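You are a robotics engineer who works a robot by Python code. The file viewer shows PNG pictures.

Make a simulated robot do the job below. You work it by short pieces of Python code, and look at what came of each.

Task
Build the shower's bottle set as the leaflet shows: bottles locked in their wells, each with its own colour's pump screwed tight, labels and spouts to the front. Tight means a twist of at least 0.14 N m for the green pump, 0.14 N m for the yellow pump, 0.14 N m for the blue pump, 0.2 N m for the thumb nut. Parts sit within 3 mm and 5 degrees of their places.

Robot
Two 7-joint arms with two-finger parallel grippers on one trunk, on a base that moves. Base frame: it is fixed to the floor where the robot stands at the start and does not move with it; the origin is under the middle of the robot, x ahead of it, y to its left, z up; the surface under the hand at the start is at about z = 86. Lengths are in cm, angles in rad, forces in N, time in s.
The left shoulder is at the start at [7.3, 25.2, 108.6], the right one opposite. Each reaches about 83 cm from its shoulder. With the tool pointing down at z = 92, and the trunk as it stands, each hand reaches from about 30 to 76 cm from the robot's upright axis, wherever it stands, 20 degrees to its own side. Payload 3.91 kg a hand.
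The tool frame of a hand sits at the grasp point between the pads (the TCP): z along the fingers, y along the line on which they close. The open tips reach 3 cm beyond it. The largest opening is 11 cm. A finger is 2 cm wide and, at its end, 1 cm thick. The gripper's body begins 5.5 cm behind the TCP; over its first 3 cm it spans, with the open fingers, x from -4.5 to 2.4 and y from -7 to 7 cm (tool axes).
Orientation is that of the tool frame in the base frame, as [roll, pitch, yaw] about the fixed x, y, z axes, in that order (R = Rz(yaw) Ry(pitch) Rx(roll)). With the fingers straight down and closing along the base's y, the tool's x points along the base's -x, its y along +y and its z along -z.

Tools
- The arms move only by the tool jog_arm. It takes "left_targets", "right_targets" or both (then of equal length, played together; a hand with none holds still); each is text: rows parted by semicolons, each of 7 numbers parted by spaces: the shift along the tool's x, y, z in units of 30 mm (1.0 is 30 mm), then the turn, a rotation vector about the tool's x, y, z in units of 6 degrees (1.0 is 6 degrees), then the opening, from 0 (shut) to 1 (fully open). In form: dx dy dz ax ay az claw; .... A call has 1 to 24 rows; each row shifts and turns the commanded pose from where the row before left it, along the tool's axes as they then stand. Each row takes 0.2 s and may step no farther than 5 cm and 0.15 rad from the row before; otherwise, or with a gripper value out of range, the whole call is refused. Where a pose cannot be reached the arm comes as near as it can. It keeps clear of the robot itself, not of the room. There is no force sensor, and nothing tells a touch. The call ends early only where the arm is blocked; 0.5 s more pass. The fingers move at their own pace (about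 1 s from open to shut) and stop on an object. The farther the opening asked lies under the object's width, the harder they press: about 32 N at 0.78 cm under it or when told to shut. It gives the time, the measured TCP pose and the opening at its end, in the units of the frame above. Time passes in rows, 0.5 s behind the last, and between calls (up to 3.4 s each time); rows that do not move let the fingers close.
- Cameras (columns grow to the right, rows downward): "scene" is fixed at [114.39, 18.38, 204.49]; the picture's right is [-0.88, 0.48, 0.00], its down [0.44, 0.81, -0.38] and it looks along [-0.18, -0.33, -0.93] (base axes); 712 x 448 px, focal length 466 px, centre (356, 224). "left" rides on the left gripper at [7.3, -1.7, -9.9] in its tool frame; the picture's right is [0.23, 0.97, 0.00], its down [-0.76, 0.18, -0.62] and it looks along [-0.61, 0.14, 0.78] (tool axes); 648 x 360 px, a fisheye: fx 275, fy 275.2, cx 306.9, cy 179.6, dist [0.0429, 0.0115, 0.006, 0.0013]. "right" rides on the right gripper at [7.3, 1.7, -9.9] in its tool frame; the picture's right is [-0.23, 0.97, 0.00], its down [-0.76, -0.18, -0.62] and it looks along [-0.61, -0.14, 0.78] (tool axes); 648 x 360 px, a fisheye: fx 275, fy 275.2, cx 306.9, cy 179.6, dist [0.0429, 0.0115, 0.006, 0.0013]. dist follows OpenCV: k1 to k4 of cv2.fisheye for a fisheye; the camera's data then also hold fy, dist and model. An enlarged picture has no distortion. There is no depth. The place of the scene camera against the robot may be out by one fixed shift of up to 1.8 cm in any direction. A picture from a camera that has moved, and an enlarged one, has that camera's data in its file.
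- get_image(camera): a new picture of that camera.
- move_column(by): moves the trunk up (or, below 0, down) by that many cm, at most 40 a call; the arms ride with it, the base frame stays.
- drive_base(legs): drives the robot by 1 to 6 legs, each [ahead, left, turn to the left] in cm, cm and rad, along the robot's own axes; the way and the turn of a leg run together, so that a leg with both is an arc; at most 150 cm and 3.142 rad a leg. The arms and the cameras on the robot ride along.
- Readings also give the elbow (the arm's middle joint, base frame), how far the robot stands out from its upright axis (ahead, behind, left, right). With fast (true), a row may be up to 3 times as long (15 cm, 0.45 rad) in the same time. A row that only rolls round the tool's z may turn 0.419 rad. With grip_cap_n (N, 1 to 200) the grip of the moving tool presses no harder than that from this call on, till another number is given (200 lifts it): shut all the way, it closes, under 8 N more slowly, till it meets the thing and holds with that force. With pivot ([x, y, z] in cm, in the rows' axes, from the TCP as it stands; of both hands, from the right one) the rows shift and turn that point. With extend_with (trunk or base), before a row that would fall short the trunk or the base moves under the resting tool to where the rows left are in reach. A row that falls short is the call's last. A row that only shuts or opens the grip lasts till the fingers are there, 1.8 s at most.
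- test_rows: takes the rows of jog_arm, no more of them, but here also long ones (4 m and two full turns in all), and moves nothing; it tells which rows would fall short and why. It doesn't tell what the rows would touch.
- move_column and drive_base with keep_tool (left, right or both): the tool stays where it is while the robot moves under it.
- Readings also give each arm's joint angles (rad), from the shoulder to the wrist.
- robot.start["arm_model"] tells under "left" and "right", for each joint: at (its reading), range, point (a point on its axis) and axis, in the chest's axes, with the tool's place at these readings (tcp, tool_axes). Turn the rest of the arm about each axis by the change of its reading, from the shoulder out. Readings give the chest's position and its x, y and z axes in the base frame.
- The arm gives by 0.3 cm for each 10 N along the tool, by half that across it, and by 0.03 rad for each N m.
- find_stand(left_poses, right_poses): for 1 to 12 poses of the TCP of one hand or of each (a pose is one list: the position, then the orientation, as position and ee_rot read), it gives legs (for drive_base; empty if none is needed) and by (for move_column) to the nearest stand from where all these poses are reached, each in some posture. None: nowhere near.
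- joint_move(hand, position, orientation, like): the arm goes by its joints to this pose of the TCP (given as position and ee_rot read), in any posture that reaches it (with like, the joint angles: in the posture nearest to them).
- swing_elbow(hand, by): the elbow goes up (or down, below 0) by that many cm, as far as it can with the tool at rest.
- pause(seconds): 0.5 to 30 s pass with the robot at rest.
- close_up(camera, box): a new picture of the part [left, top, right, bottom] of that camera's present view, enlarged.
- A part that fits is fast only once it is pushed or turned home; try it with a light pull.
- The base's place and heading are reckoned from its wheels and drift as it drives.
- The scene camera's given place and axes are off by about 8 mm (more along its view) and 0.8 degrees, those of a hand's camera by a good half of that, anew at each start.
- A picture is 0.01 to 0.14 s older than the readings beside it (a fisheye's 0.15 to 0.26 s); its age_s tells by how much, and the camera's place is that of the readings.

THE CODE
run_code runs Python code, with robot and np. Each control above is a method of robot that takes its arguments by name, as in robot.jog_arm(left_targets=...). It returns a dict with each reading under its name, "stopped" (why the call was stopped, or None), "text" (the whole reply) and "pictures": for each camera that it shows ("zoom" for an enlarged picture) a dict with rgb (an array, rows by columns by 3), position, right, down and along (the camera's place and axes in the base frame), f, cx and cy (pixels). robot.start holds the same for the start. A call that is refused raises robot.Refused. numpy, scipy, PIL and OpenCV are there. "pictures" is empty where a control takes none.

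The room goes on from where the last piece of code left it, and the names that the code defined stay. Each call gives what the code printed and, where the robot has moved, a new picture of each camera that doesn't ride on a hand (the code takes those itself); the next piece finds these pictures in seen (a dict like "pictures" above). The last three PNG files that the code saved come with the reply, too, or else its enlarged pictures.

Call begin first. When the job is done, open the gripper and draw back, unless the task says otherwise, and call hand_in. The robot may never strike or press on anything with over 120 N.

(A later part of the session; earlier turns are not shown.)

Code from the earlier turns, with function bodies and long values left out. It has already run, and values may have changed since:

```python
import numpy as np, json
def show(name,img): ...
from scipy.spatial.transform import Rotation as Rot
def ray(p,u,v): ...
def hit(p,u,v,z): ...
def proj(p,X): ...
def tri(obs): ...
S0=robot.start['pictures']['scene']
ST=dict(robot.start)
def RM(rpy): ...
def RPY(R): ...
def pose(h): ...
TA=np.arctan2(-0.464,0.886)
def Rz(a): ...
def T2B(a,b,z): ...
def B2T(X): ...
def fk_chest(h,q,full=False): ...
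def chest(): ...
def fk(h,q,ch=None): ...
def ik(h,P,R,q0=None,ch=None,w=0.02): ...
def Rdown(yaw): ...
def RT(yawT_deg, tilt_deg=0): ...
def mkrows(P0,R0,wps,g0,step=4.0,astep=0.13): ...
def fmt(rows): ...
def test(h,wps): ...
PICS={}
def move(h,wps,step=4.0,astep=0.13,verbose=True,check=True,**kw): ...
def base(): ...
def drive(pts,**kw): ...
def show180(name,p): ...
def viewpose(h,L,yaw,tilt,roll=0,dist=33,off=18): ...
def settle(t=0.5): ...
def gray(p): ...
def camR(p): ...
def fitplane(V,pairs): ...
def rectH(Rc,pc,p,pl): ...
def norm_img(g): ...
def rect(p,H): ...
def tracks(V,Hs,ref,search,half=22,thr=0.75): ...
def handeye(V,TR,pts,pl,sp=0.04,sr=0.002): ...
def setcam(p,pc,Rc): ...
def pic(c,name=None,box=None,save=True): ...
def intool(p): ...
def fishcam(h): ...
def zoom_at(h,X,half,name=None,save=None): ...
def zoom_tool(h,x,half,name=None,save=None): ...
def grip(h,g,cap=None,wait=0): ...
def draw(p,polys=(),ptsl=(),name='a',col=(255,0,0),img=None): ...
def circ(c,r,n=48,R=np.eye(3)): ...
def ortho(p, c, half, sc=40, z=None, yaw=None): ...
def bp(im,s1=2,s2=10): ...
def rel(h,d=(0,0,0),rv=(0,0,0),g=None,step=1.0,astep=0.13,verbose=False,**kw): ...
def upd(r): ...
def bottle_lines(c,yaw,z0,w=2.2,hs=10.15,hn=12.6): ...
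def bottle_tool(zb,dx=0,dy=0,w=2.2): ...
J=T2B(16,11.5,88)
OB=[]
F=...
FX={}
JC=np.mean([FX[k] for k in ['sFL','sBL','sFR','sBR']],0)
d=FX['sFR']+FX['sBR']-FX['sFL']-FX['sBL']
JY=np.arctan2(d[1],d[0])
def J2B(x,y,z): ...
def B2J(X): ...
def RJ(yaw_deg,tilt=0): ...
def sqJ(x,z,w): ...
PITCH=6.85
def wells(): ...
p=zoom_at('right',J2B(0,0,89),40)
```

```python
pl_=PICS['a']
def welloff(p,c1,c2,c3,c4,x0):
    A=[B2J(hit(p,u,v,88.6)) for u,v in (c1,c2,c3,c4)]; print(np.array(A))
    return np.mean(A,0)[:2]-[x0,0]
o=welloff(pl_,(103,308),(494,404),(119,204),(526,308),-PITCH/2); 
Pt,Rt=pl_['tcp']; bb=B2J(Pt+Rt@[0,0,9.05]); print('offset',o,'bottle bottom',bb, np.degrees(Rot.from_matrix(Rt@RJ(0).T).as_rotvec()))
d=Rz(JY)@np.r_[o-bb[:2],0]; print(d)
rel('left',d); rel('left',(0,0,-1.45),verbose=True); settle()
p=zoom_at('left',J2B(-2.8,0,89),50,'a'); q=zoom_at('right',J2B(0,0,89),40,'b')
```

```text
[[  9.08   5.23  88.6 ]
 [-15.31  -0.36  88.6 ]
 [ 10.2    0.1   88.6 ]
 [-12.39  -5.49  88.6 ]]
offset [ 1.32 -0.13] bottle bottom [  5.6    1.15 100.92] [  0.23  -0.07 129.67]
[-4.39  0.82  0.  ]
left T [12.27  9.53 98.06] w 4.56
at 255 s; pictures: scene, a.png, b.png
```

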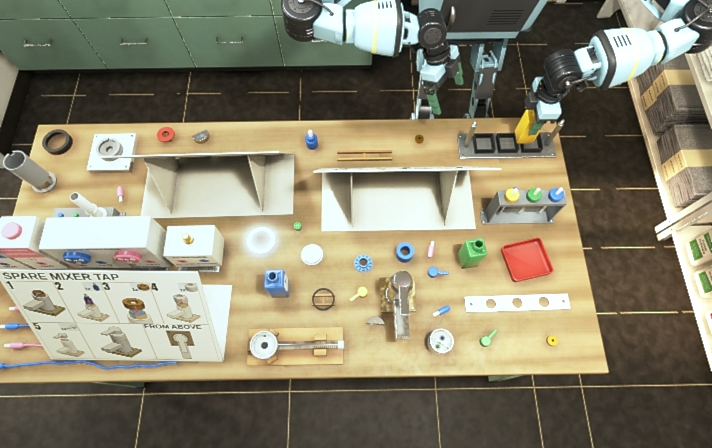

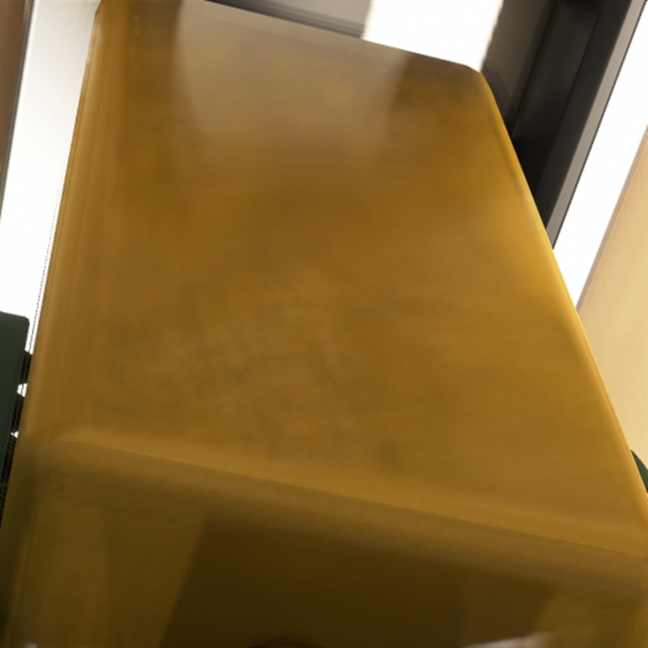

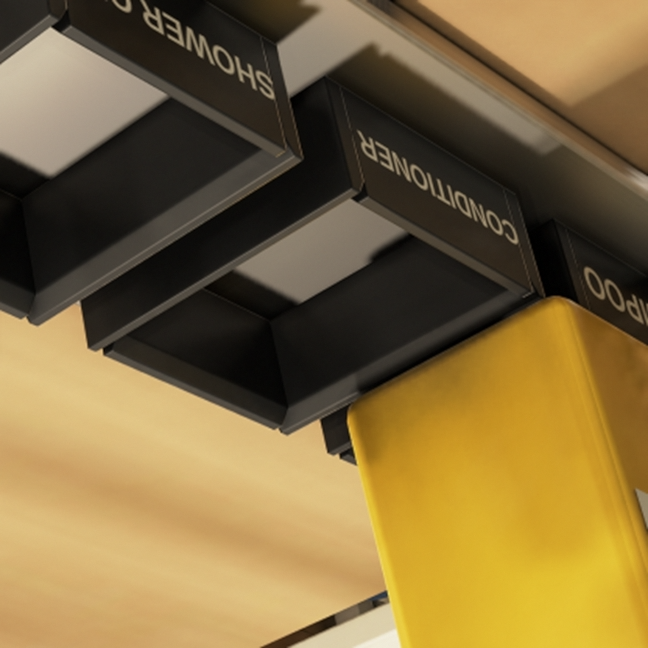

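```python
def fine(h,d,lim=0.6,**kw):
    d=np.array(d,float); assert np.linalg.norm(d[:2])<lim,('correction too large',d)
    return rel(h,d,**kw)
rel('left',(0,0,0.8)); rel('left',-d); rel('left',Rz(JY)@[0.15,-0.25,0]); rel('left',(0,0,-0.8),verbose=True); settle()
pL=zoom_at('left',J2B(-2.8,0,89),50,'a'); pR=zoom_at('right',J2B(0,0,89),40,'b')
```

```text
left T [16.7  10.8  97.92] w 4.56
at 258 s; pictures: scene, a.png, b.png
```

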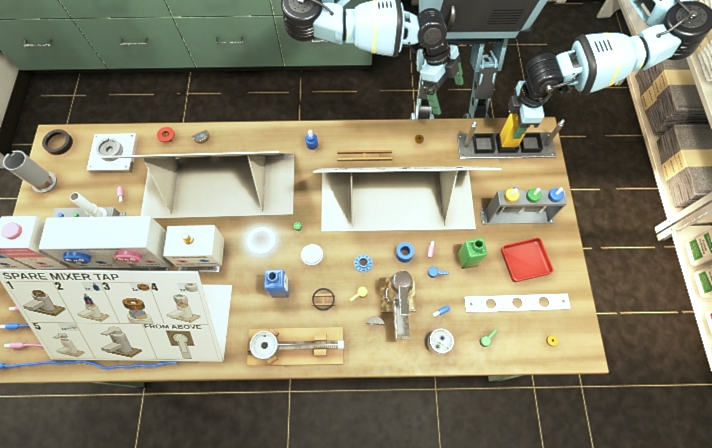

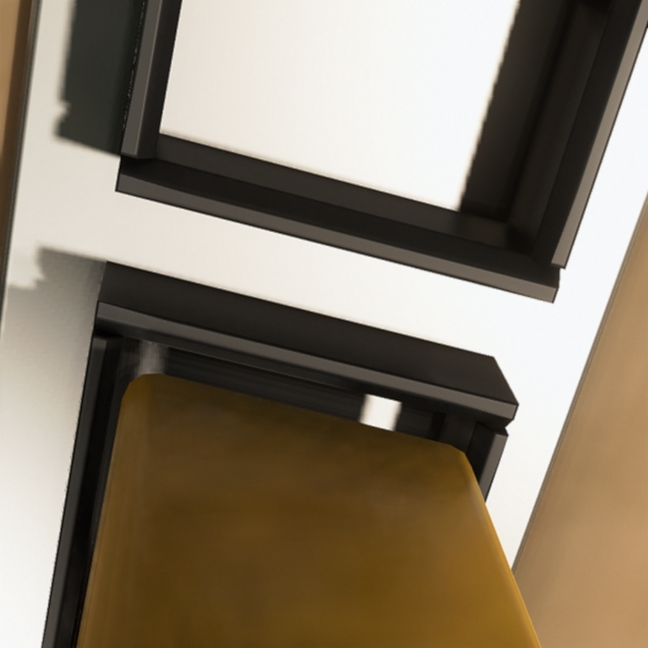

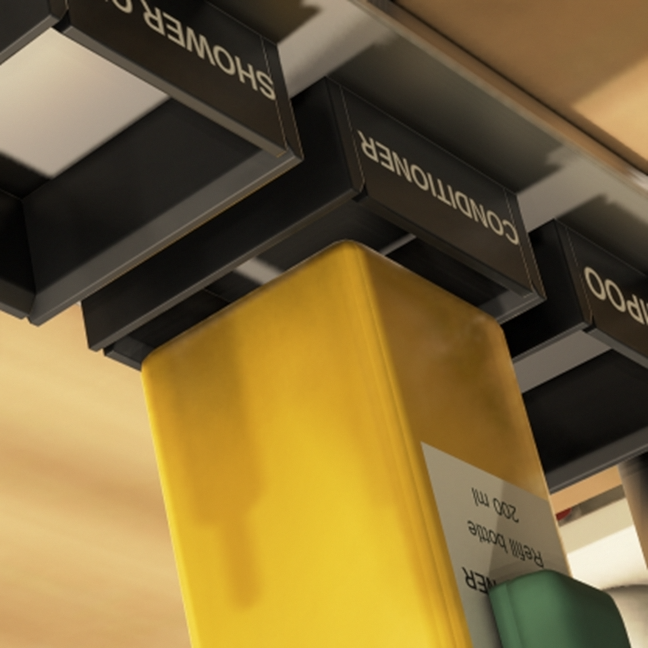

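```python
o=welloff(pL,(98,302),(518,403),(116,190),(555,302),-PITCH/2)
Pt,Rt=pL['tcp']; bb=B2J(Pt+Rt@[0,0,9.05]); print('offset',o,'bottle bottom',bb, np.degrees(Rot.from_matrix(Rt@RJ(0).T).as_rotvec()))
pt=intool(pL)
print([hit(pt,u,v,9.0) for u,v in [(122,395),(150,374),(455,446),(472,466)]])
print([B2J(hit(pL,u,v,bb[2]+0.05))-np.r_[o,0] for u,v in [(122,395),(150,374),(455,446),(472,466)]])
```

```text
[[-2.59 -2.87 88.6 ]
 [-2.6   2.72 88.6 ]
 [-3.87 -2.87 88.6 ]
 [-3.87  2.76 88.6 ]]
offset [ 0.19 -0.07] bottle bottom [ 0.21 -0.05 89.04] [ 0.4  -0.26 -0.33]
[array([ 1.88, -2.34,  9.  ]), array([ 2.21, -2.05,  9.  ]), array([2.24, 2.01, 9.  ]), array([2.05, 2.31, 9.  ])]
[array([-1.88, -2.31, 89.09]), array([-2.21, -2.01, 89.09]), array([-2.21,  2.04, 89.09]), array([-2.02,  2.34, 89.09])]
at 258 s; pictures: none, as the robot has not moved
```

```python
def zfk(h): return 0.5*(pose(h)[0][2]+fk(h,ST[h+'_joint angles'])[0][2])
def descend(h,steps,lag=0.25,**kw):
    z0=zfk(h); c=z0
    for s in steps:
        rel(h,(0,0,-s),step=0.4,**kw); c-=s; z=zfk(h)
        print('cmd %.2f z %.2f lag %.2f'%(c,z,z-c))
        if z-c>lag: return False
    return True
ok=descend('left',[0.6,0.6,0.6,0.3,0.15,0.15]); settle()
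p=intool(zoom_tool('left',[0,0,1.5],100)); draw(p,bottle_tool(9.0),name='a')
pR=zoom_at('right',J2B(0,0,91),60,'b')
```

```text
cmd 97.44 z 97.42 lag -0.02
cmd 96.84 z 96.85 lag 0.01
cmd 96.24 z 96.30 lag 0.06
cmd 95.94 z 95.93 lag -0.01
cmd 95.79 z 95.75 lag -0.04
cmd 95.64 z 95.72 lag 0.08
at 262 s; pictures: scene, a.png, b.png
```

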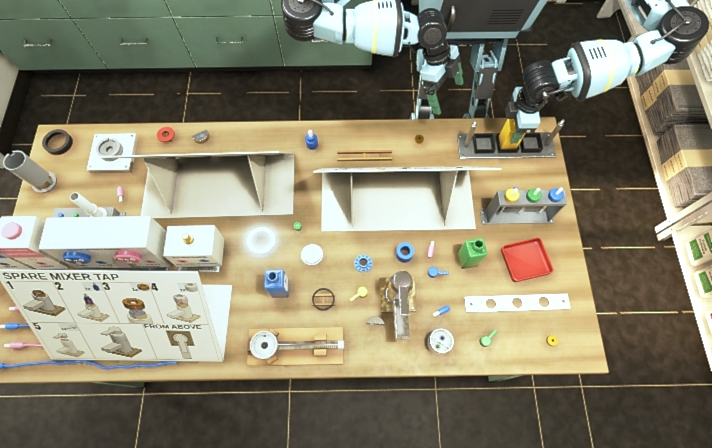

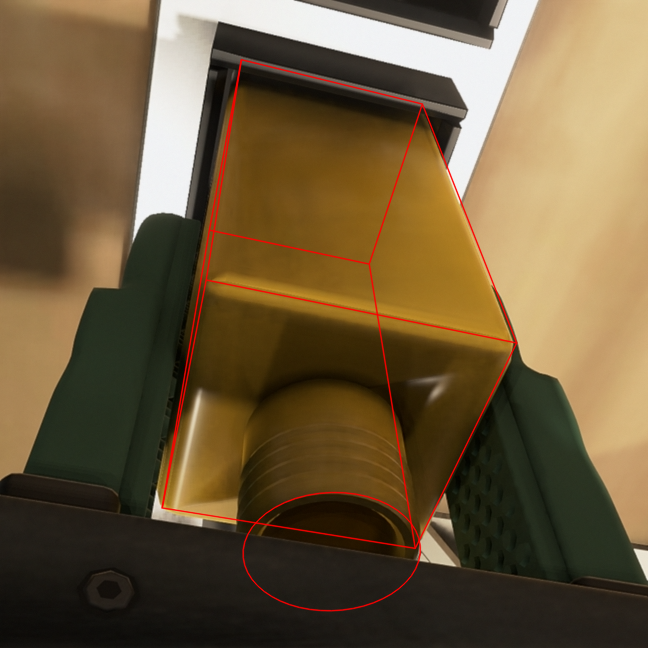

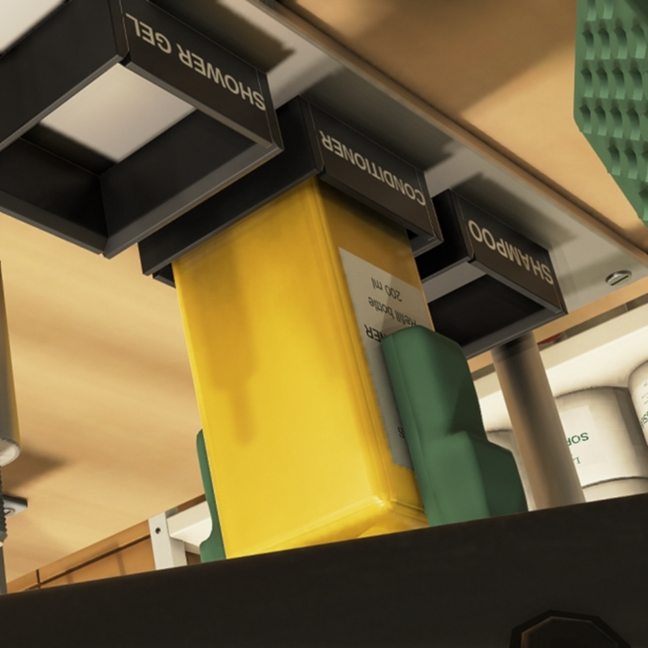

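```python
ok=descend('left',[0.15,0.1]); 
rel('left',(0,0,0.25))
grip('left',5.2/11); grip('left',7/11); settle()
p=intool(zoom_tool('left',[0,0,1.5],100)); draw(p,bottle_tool(9.0),name='a')
rel('left',(0,0,12),step=2.5,verbose=True); settle()
pL=zoom_at('left',J2B(0,0,97),60); draw(pL,bottle_lines(J2B(0,0,0),JY,86.7,w=2.3),name='b')
```

```text
cmd 95.57 z 95.73 lag 0.16
cmd 95.47 z 95.72 lag 0.26
left width 5.18
left width 6.98
left T [ 16.73  10.75 107.66] w 6.98
at 268 s; pictures: scene, a.png, b.png
```

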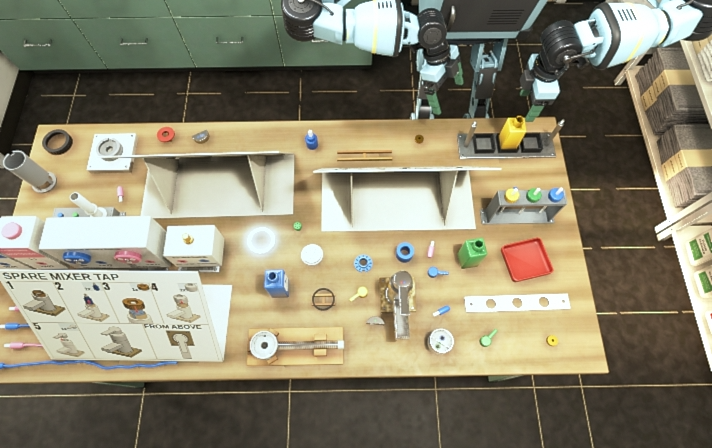

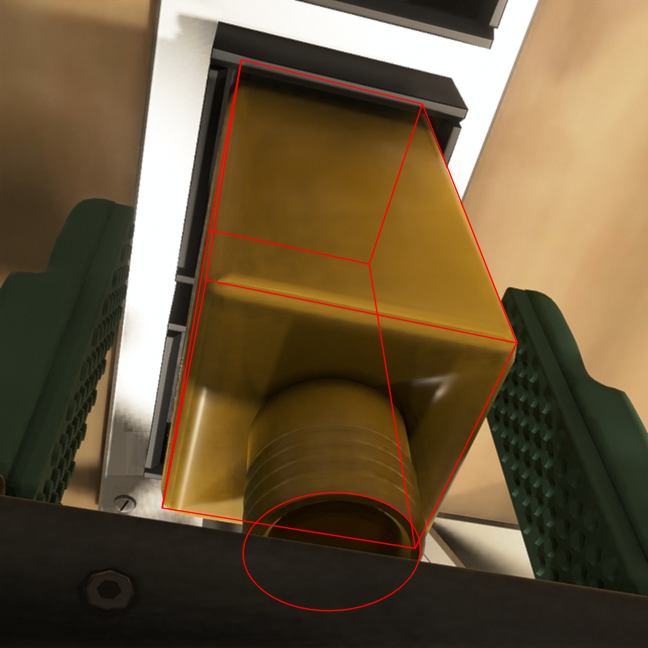

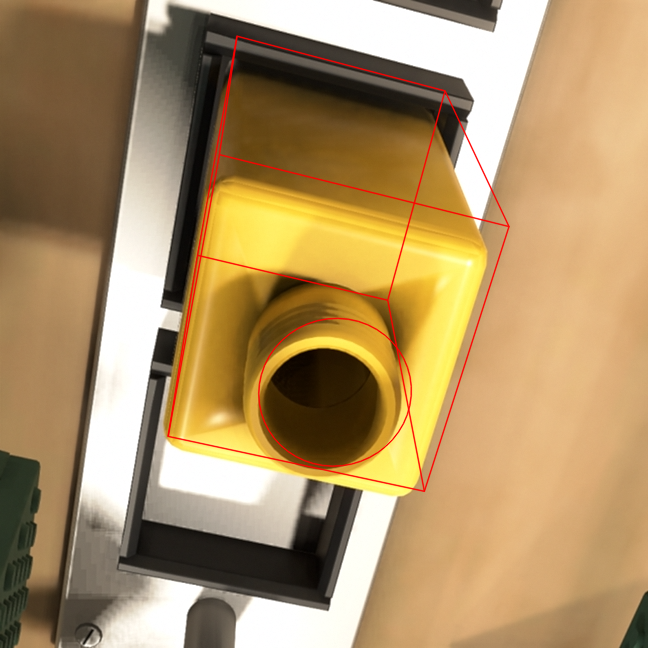

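```python
def R2B(x,y,z):
    bx,by,h=ST['robot x, y, heading']; v=Rz(h)@np.array([x,y,0.]); return np.array([v[0]+bx,v[1]+by,z])
def Rr(yaw=0,tilt=0): return RT(np.degrees(ST['robot x, y, heading'][2]-TA)+yaw,tilt)
def tuck(h,z=120,yaw=0,g=None,x=37,y=19):
    P,R=pose(h); s=1 if h=='left' else -1
    wps=[]
    if P[2]<z-6: wps.append((np.r_[P[:2],z-4],R,g))
    wps.append((R2B(x,s*y,z),Rr(yaw),g))
    return move(h,wps)
tuck('right'); tuck('left')
r=drive([(10,-42),(0,),(-29,-42),(-29,35)])
```

```text
right T [ 42.01   7.03 119.98] err [-0.16 -0.04 -0.02] rot [ 0.09 -0.08 -0.14] w 11.02 q [2.192, 0.808, -1.513, 2.059, -1.182, 1.735, -1.854]
left T [  4.     6.77 119.83] err [-0.17 -0.01 -0.17] rot [ 0.02  0.16 -0.2 ] w 6.98 q [2.349, 0.806, -1.707, 2.059, 2.018, -1.627, 1.243]
base [-27.1  37.7  -1.5] stopped None stands out [41.6, 28.0, 53.9, 53.6]
at 288 s; pictures: scene
```

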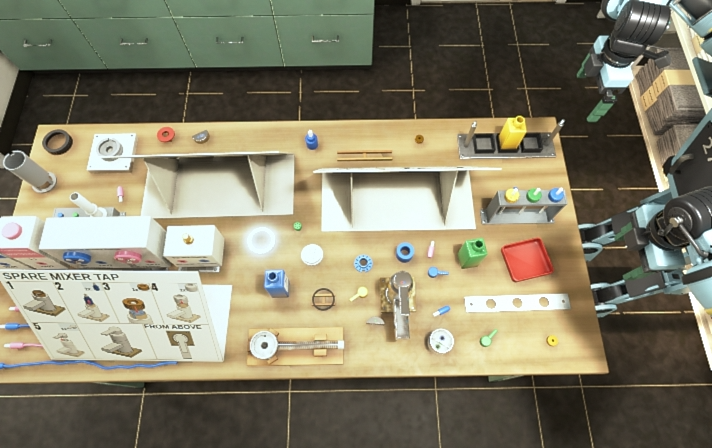

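```python
r=drive([(0,),(-31,75)])
pf=pic('left','a',[340,0,648,300])
p=pic('left')
```

```text
base [-30.9  75.3  -0. ] stopped None stands out [41.7, 28.0, 53.8, 53.8]
at 293 s; pictures: scene, a.png, left.png
```

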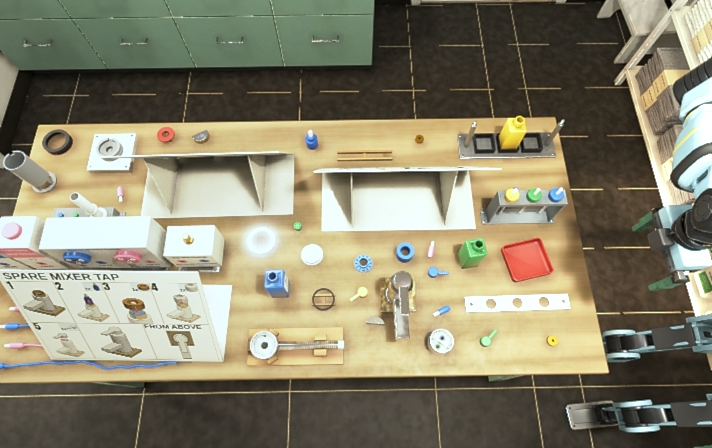

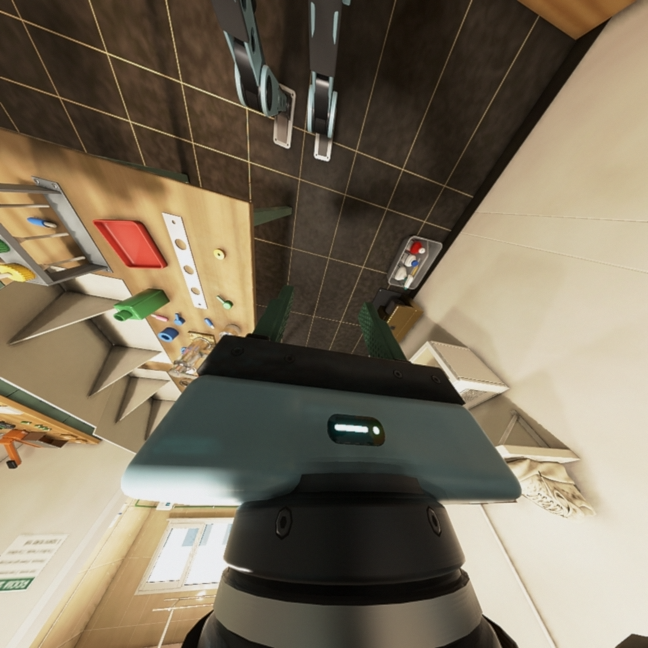

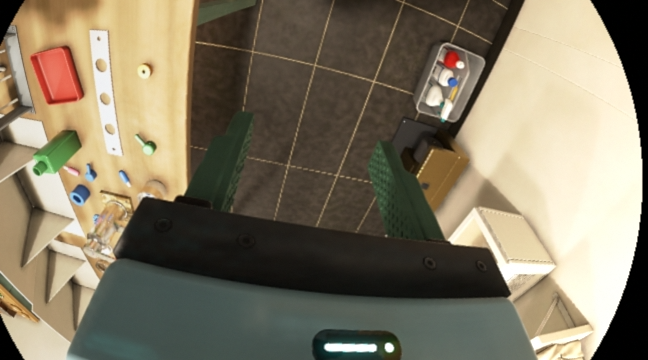

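```python
for n,(u,v) in dict(box1=(432,45),box2=(414,108),dark1=(403,118),dark2=(388,145),card=(412,160),wall=(510,40),wall2=(478,100)).items():
    print(n,B2T(hit(p,u,v,0)))
for n,(u,v) in dict(white1=(478,208),white2=(448,240),white3=(510,262),whitewall=(525,217),whitewall2=(556,264)).items():
    o,d=ray(p,u,v); o=B2T(o); d=Rz(-TA)@d
    print(n,[ (o+d*(b-o[1])/d[1]).round(0) for b in (150,165,186)])
print(B2T(hit(p,190,100,86)),B2T(hit(p,188,180,86)))
```

```text
box1 [  5.01 156.18   0.  ]
box2 [ 39.17 160.75   0.  ]
dark1 [ 46.4  157.14   0.  ]
dark2 [ 64.53 155.54   0.  ]
card [ 70.5  174.47   0.  ]
wall [-14.43 197.82   0.  ]
wall2 [ 22.82 196.19   0.  ]
white1 [array([ 35., 150.,  82.]), array([ 44., 165.,  70.]), array([ 57., 186.,  53.])]
white2 [array([ 50., 150.,  81.]), array([ 64., 165.,  68.]), array([ 82., 186.,  50.])]
white3 [array([ 34., 150., 101.]), array([ 44., 165.,  94.]), array([ 57., 186.,  83.])]
whitewall [array([ 25., 150.,  96.]), array([ 31., 165.,  87.]), array([ 41., 186.,  74.])]
whitewall2 [array([ 25., 150., 109.]), array([ 31., 165., 104.]), array([ 41., 186.,  96.])]
[19.63 75.76 86.  ] [38.55 75.03 86.  ]
at 293 s; pictures: none, as the robot has not moved
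```

```python
r=drive([(-31,109),(-2,109),(-90,)])
r=drive([(-90,),(57,104)])
p=pic('left'); p2=pic('right')
```

```text
base [ -1.5 109.3 -91.4] stopped None stands out [41.6, 28.0, 53.8, 53.8]
base [ 58.  103.7 -90.4] stopped None stands out [41.7, 28.0, 53.9, 53.7]
at 308 s; pictures: scene, left.png, right.png
```

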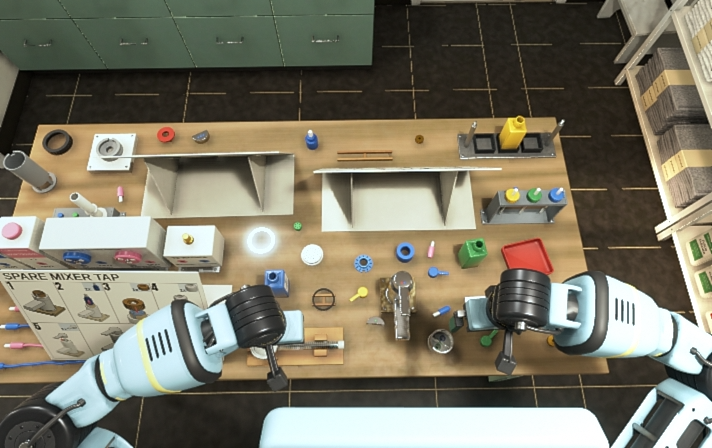

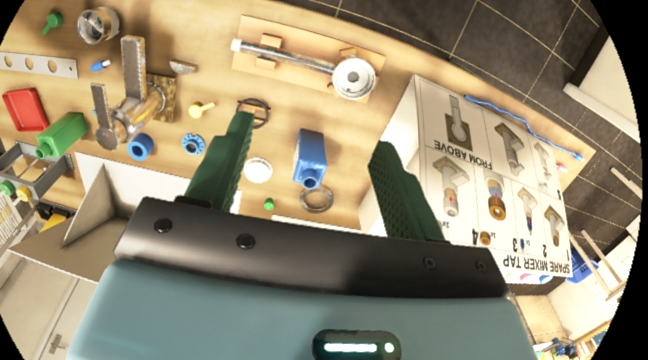

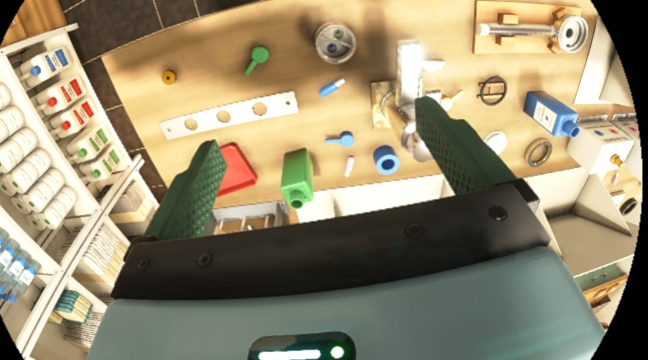

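```python
print('leaflet',B2T(hit(p,415,75,86)),B2T(hit(S0,200,272,111.5)),B2T(hit(S0,224,361,86)))
BB=hit(p,312,182,98.6); print(B2T(BB)); GB=hit(p2,297,202,98.6); print(B2T(GB))
bb=B2T(BB); OBb=[]
for (da,db,z,yaw,n) in [(0,4,109,-90,'a'),(-5,1,109,0,'b')]:
    move('left',[(T2B(bb[0]+da,bb[1]+db,z),RT(yaw,0),1.0)]); settle()
    OBb.append(zoom_at('left',np.r_[BB[:2],95],75,n))
    print(B2T(np.array(ST['left_elbow'])))
```

```text
leaflet [95.47 66.22 86.  ] [ 93.37  54.61 111.5 ] [93.71 69.74 86.  ]
[81.17 49.4  98.6 ]
[31.36 45.5  98.6 ]
left T [ 81.3   53.35 108.95] err [ 0.09 -0.1  -0.05] rot [0.07 0.   0.21] w 10.98 q [2.094, 0.737, -1.827, 1.642, 1.772, -1.492, 0.88]
[102.9   75.32 129.55]
left T [ 76.08  50.41 109.14] err [-0.08  0.05  0.14] rot [0.37 0.26 0.28] w 10.98 q [2.124, 0.548, -1.908, 1.477, 1.861, -1.429, 2.442]
[ 97.59  72.24 131.19]
at 313 s; pictures: scene, a.png, b.png
```

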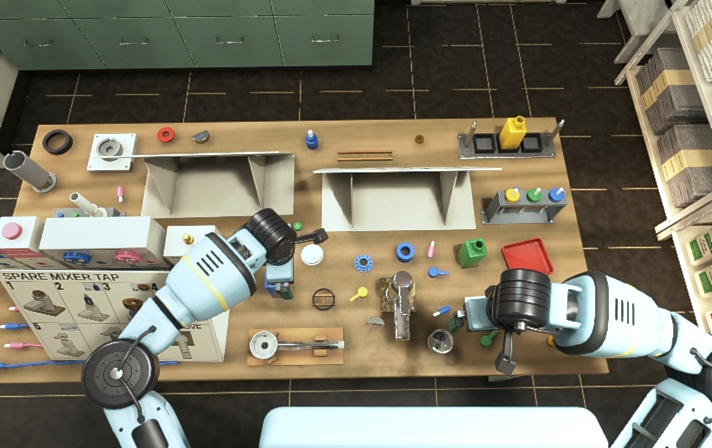

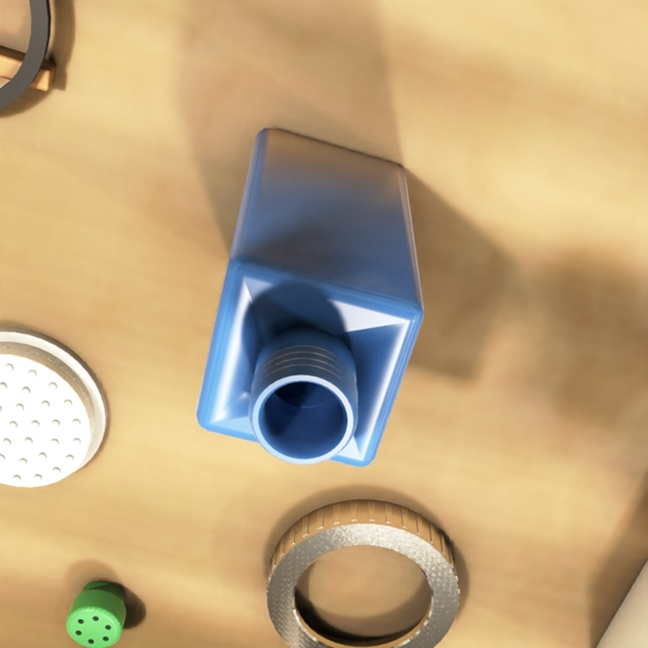

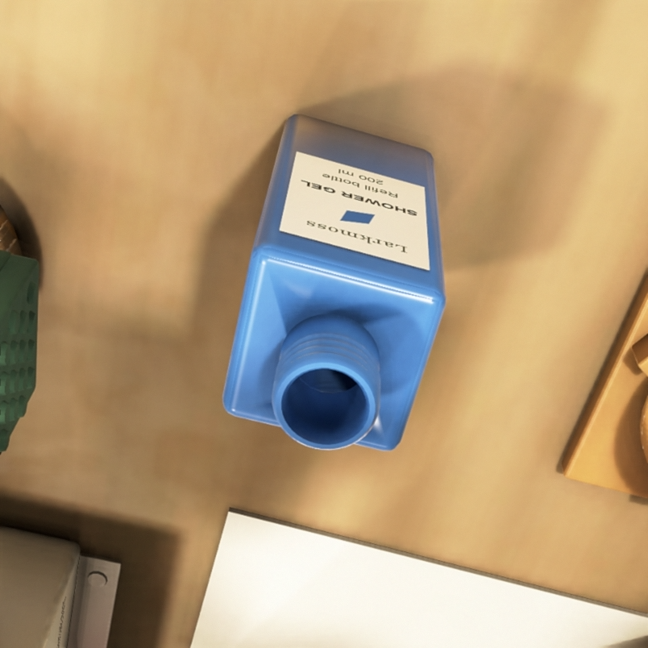

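```python
def edgeyaw(p,a,b,z):
    A,B=B2T(hit(p,*a,z)),B2T(hit(p,*b,z)); d=B-A; return np.degrees(np.arctan2(d[1],d[0]))
BB,e=tri([(OBb[0],304,420),(OBb[1],325,404)]); print(B2T(BB),e)
print([B2T(hit(p_,u,v,98.62)) for p_,u,v in [(OBb[0],304,420),(OBb[1],325,404)]])
print(edgeyaw(OBb[0],(272,127),(398,163),86.05),edgeyaw(OBb[1],(300,115),(428,150),86.05),edgeyaw(OBb[1],(280,231),(430,271),94))
gb=B2T(GB); OBg=[]
for (da,db,z,yaw,n) in [(0,4,109,-90,'a'),(-5,1,109,-25,'b')]:
    move('right',[(T2B(gb[0]+da,gb[1]+db,z+4),RT(yaw,0),1.0),(T2B(gb[0]+da,gb[1]+db,z),RT(yaw,0),1.0)]); settle()
    OBg.append(zoom_at('right',np.r_[GB[:2],95],75,n))
```

```text
[80.79 49.37 98.69] [0.02, 0.02]
[array([80.77, 49.35, 98.62]), array([80.85, 49.37, 98.62])]
-1.8346795640824314 88.25114274808158 87.5480417401455
right T [ 31.43  49.46 108.99] err [ 0.05 -0.07 -0.01] rot [-0.14  0.11  0.09] w 11.02 q [1.951, 0.7, -1.651, 1.44, -1.468, 1.593, -2.412]
NOT MOVED: right hand would fall short: row 5, 6, 7, 8, 9 (row 5: joint 7 at its end (1 is at the shoulder); short by 0.7 cm and 0.105 rad; another posture of the arm reaches the last pose; with extend_with the robot looks for a place from which the rows are in reach)
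Traceback (most recent call last):
  File "code62", line 9, in <module>
    move('right',[(T2B(gb[0]+da,gb[1]+db,z+4),RT(yaw,0),1.0),(T2B(gb[0]+da,gb[1]+db,z),RT(yaw,0),1.0)]); settle()
    ~~~~^^^^^^^^^^^^^^^^^^^^^^^^^^^^^^^^^^^^^^^^^^^^^^^^^^^^^^^^^^^^^^^^^^^^^^^^^^^^^^^^^^^^^^^^^^^^^^^
  File "code10", line 8, in move
    print('NOT MOVED:',t); raise RuntimeError('unreachable')
                           ^^^^^^^^^^^^^^^^^^^^^^^^^^^^^^^^^
RuntimeError: unreachable
at 315 s; pictures: scene, a.png
```

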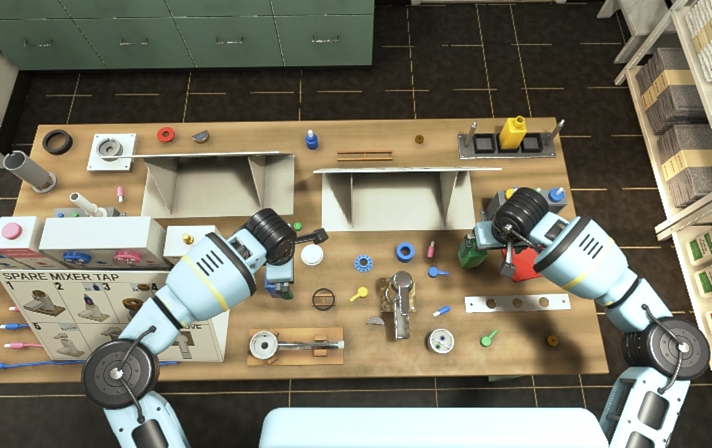

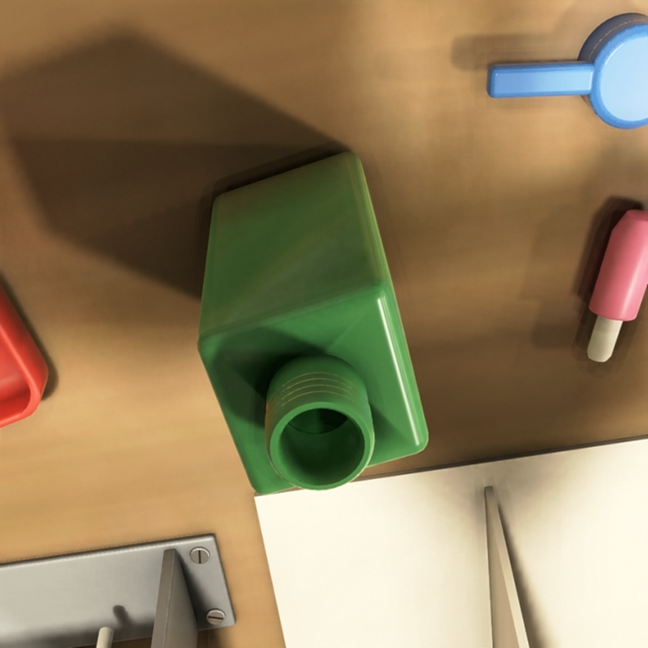

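```python
move('right',[(T2B(gb[0],gb[1]+2,112),RT(-180,0),0.6),(T2B(gb[0]-0.5,gb[1]-0.5,112),RT(-260,0),0.6)]); settle()
OBg.append(zoom_at('right',np.r_[GB[:2],95],60,'a'))
move('right',[(T2B(gb[0]-4,gb[1],109),RT(-350,0),0.6)]); settle()
OBg.append(zoom_at('right',np.r_[GB[:2],95],75,'b'))
```

```text
right T [ 30.73  44.97 112.01] err [-0.13  0.03  0.01] rot [ 0.08 -0.12 -0.13] w 6.6 q [2.021, 0.569, -1.726, 1.147, -1.389, 1.611, 0.391]
right T [ 27.27  45.51 108.98] err [-0.07  0.06 -0.02] rot [-0.18  0.12 -0.15] w 6.6 q [2.021, 0.644, -1.817, 1.196, -1.372, 1.524, 1.92]
at 324 s; pictures: scene, a.png, b.png
```

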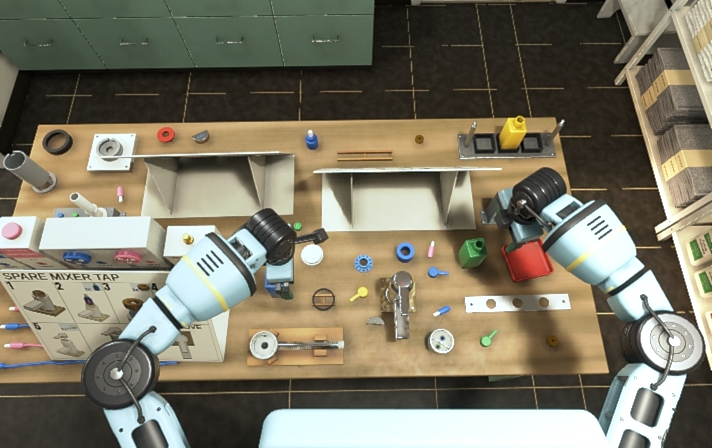

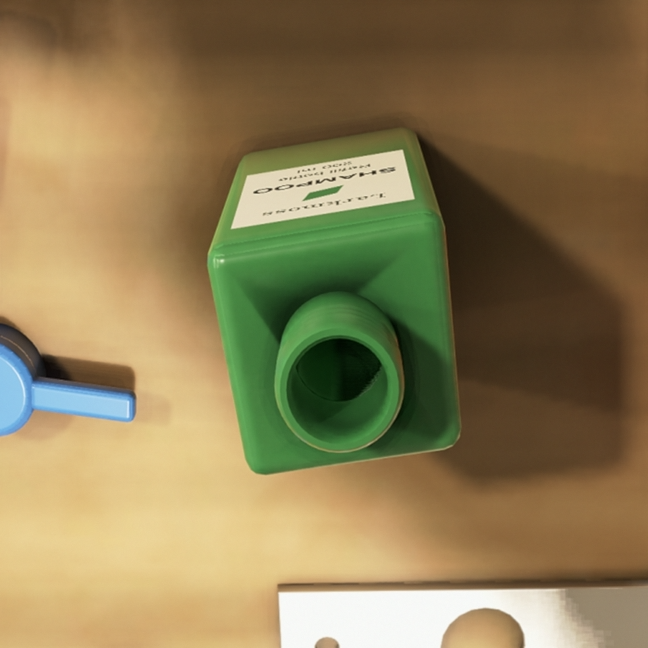

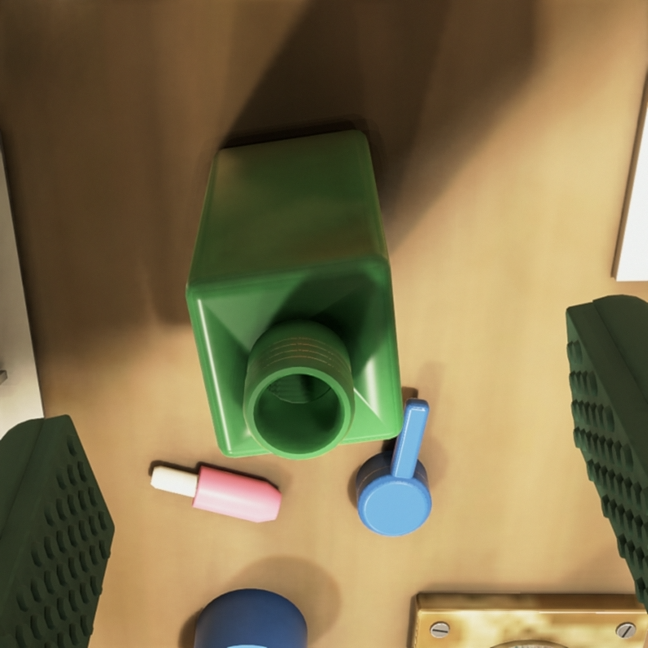

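```python
GB,e=tri([(OBg[0],320,445),(OBg[1],339,391),(OBg[2],298,413)]); print(B2T(GB),e)
print(edgeyaw(OBg[0],(222,194),(345,153),86.05),edgeyaw(OBg[1],(231,229),(415,199),95),edgeyaw(OBg[2],(225,149),(355,130),86.05),edgeyaw(OBg[2],(195,284),(380,255),96.1))
gy=np.mean([edgeyaw(OBg[0],(222,194),(345,153),86.05),edgeyaw(OBg[1],(231,229),(415,199),95)%180,edgeyaw(OBg[2],(225,149),(355,130),86.05)-90]); print(gy)
by=-90-1.9
move('left',[(np.r_[BB[:2],109],RT(by,0),0.62),(np.r_[BB[:2],104.5],RT(by,0),0.62)]); settle()
pL=zoom_at('left',np.r_[BB[:2],95],75); draw(pL,bottle_lines(BB,TA+np.radians(by),86,w=2.3,hn=12.65),name='a')
if abs(gy-10)<15:
    move('right',[(np.r_[GB[:2],104.5],RT(gy,0),0.62)]); settle()
    pR=zoom_at('right',np.r_[GB[:2],95],75); draw(pR,bottle_lines(GB,TA+np.radians(gy),86,w=2.3,hn=12.65),name='b')
```

```text
[31.11 45.19 98.74] [0.07, 0.1, 0.07]
4.706280905387526 -175.03890073640656 94.85171536123467 96.07816382038011
4.8396985100718775
left T [ 80.81  49.34 104.42] err [ 0.01 -0.04 -0.08] rot [-0.25 -0.09 -0.18] w 6.79 q [1.981, 0.637, -1.843, 1.447, 1.728, -1.421, 0.745]
right T [ 31.18  45.18 104.6 ] err [ 0.06 -0.04  0.1 ] rot [ 0.16 -0.    0.02] w 6.79 q [1.96, 0.571, -1.85, 1.194, -1.377, 1.438, 2.075]
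at 330 s; pictures: scene, a.png, b.png
```

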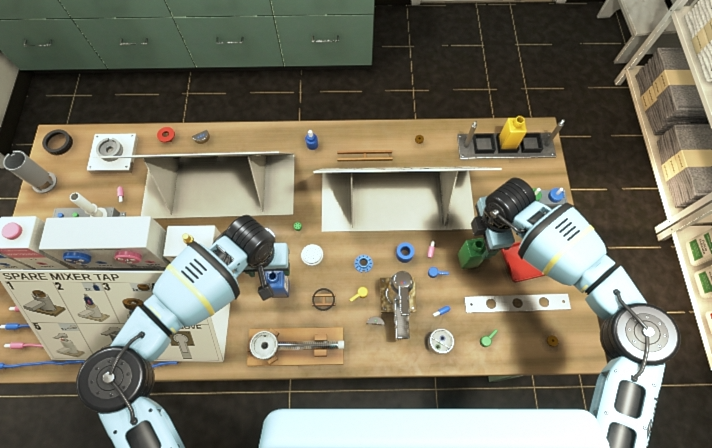

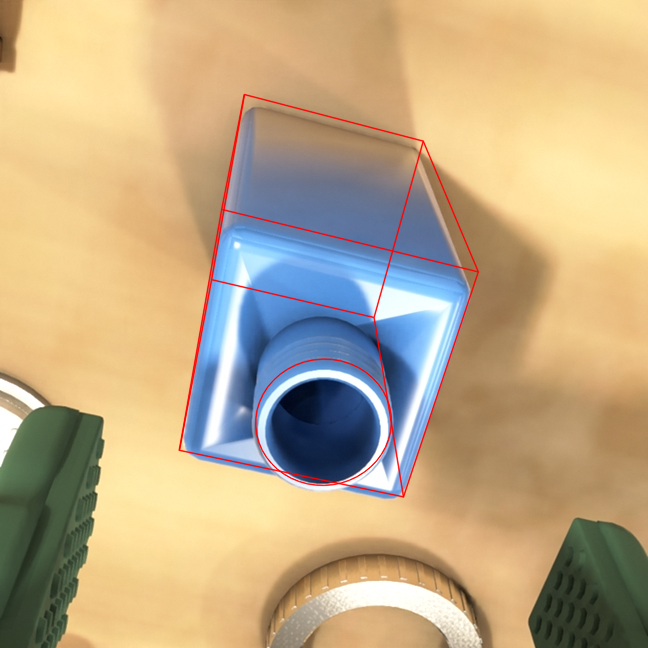

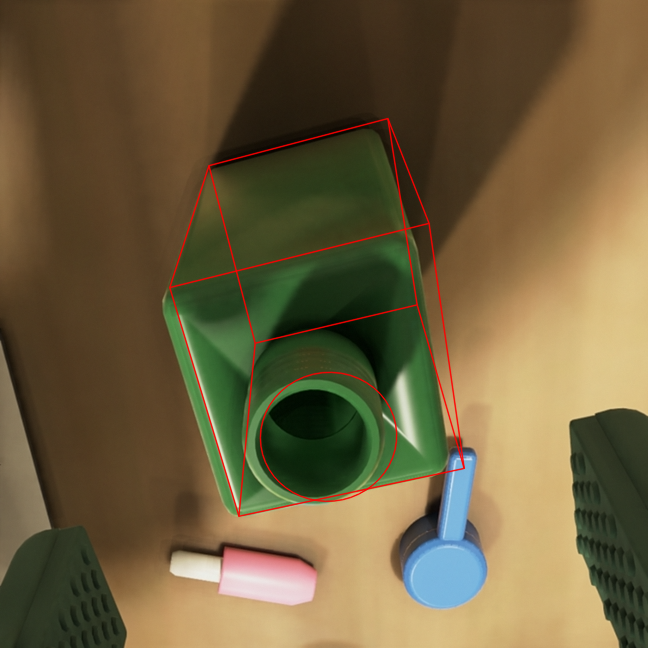

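```python
def grab_bottle(h,p,uv):
    d=hit(p,*uv,98.65)-p['tcp'][0]; print(d)
    fine(h,(d[0],d[1],0),g=0.58); rel(h,(0,0,95.5-zfk(h)),step=2,verbose=True)
    grip(h,4.95/11); grip(h,3.8/11,cap=6); grip(h,3.2/11,cap=18); settle()
    zb=zfk(h)-86; assert 4.4<ST[h+'_grip_width']<4.7
    rel(h,(0,0,4),step=1.5,verbose=True); settle()
    p=intool(zoom_tool(h,[0,0,1.5],100)); return draw(p,bottle_tool(zb,w=2.3),name=None),zb,p
a,zbL,tL=grab_bottle('left',pL,(323,430)); b,zbR,tR=grab_bottle('right',pR,(314,441)); print(zbL,zbR)
show('a',np.hstack([a,b]))
```

```text
[-0.04  0.2  -5.82]
left T [80.54 49.39 95.61] w 6.38
left width 5.03
left width 4.56
left width 4.6
left T [80.64 49.47 99.4 ] w 4.6
[-0.13 -0.13 -5.96]
right T [31.21 44.98 95.33] w 6.5
right width 4.96
right width 4.6
right width 4.56
right T [31.16 44.98 99.49] w 4.56
9.530984756582342 9.428212991101503
at 343 s; pictures: scene, a.png
```

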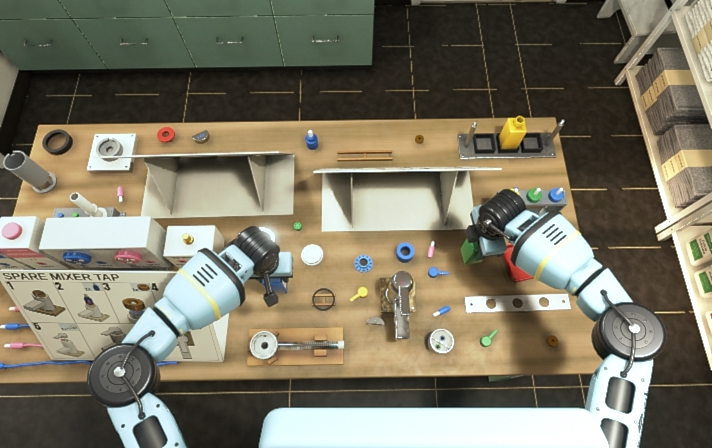

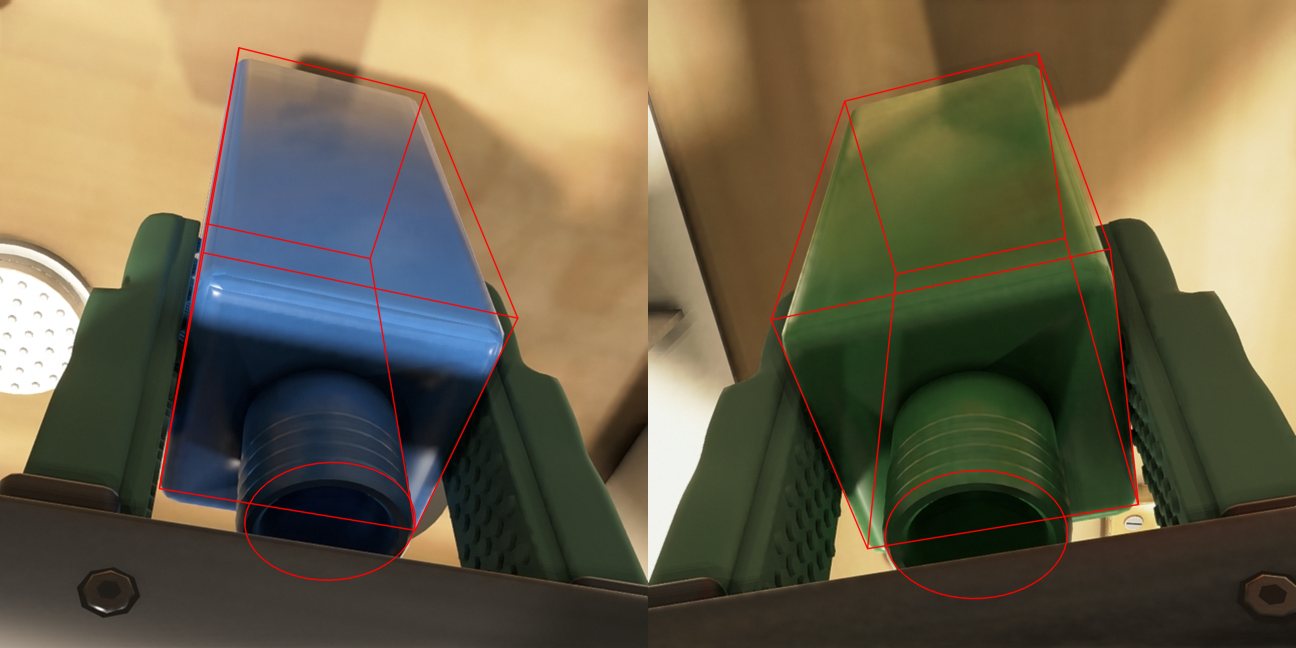

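```python
for h in ['left','right']: rel(h,(0,0,114-zfk(h)),step=3)
move('left',[(R2B(37,19,121),Rr(-90))],step=3)
move('right',[(R2B(48,-22,118),Rr(-200)),(R2B(37,-19,121),Rr(-90))],step=3)
r=drive([(-2,109),(0,)])
r=drive([(0,),(-31,109)])
```

```text
left T [ 76.65  66.62 120.92] err [-0.03  0.11 -0.08] rot [ 0.05 -0.22 -0.27] w 4.6 q [2.239, 0.803, -1.543, 2.032, 1.991, -1.735, -0.311]
right T [ 38.61  66.76 121.  ] err [-0.12  0.02  0.  ] rot [ 0.05 -0.09  0.3 ] w 4.56 q [2.161, 0.789, -1.452, 2.028, -1.178, 1.782, -0.278]
base [ -2.7 109.2   0.4] stopped None stands out [42.9, 28.0, 53.5, 53.4]
base [-31.  108.9  -0.3] stopped None stands out [42.8, 28.0, 53.5, 53.4]
at 366 s; pictures: scene
```

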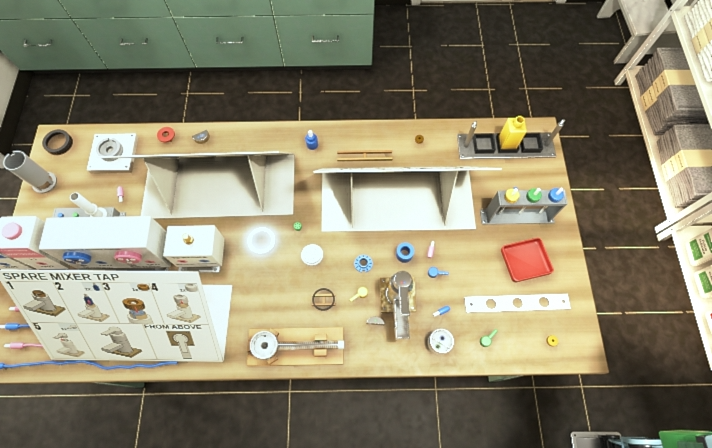

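```python
r=drive([(-30,11)])
move('left',[(R2B(37,24,121),Rr(0))]); 
move('right',[(R2B(37,-19,121),Rr(0)),(T2B(10,0,116),RT(20,0))]); settle()
pR=pic('right','a'); pL=pic('left','b')
```

```text
base [-29.7  10.2  -0.1] stopped None stands out [42.9, 28.0, 53.4, 53.5]
left T [  7.31  34.26 120.88] err [ 0.02  0.12 -0.12] rot [-0.03  0.02  0.08] w 4.6 q [2.391, 0.951, -1.737, 2.07, 2.016, -1.686, 1.122]
right T [ 10.1    0.14 115.88] err [ 0.15  0.08 -0.12] rot [ 0.07 -0.18 -0.3 ] w 4.56 q [2.021, 0.524, -1.445, 1.918, -1.328, 1.719, -2.068]
at 382 s; pictures: scene, a.png, b.png
```

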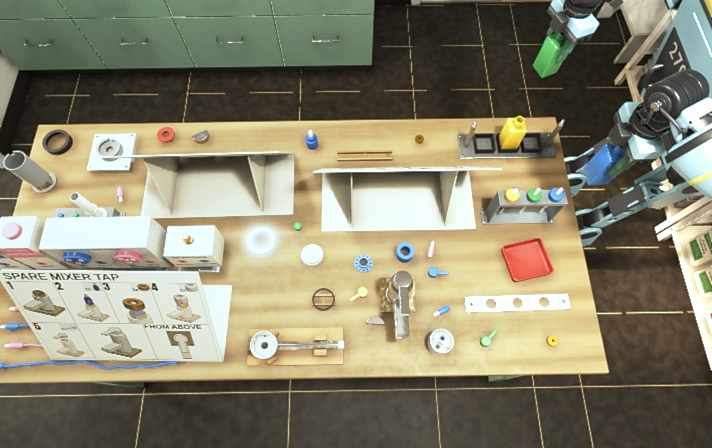

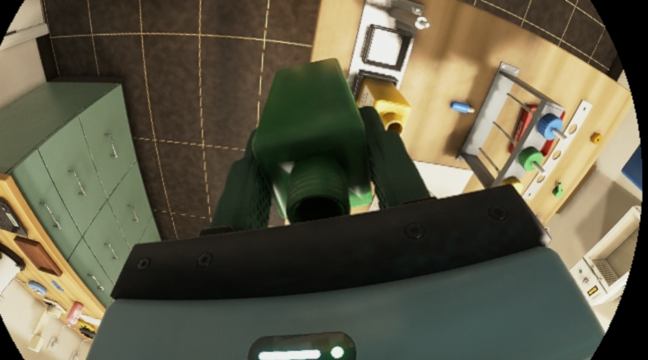

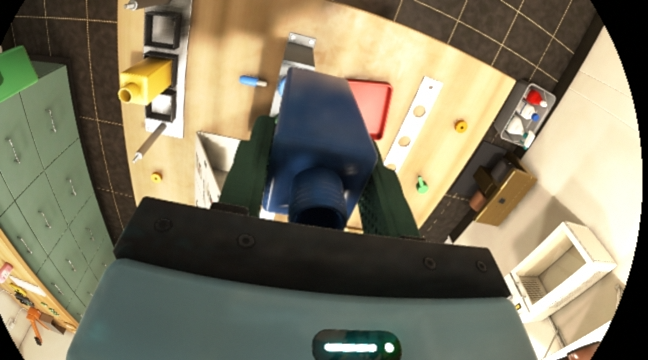

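```python
move('left',[(T2B(12,24,119),RT(-15,0))]); settle()
pL=zoom_at('left',J2B(0,0,87),85)
def jigdraw(p,name='a',extra=()):
    return draw(p,wells()+[circ(J2B(sx*13,sy*3.28,86.8),0.38) for sx in(1,-1) for sy in(1,-1)]+[circ(J2B(s*11.67,0,98.95),0.3) for s in(1,-1)]+list(extra),name=name)
im=jigdraw(pL)
```

```text
left T [ 11.94  24.21 119.02] err [0.05 0.22 0.02] rot [-0.03  0.1   0.27] w 4.6 q [2.264, 0.62, -1.717, 1.864, 1.97, -1.588, 0.97]
at 384 s; pictures: scene, a.png
```

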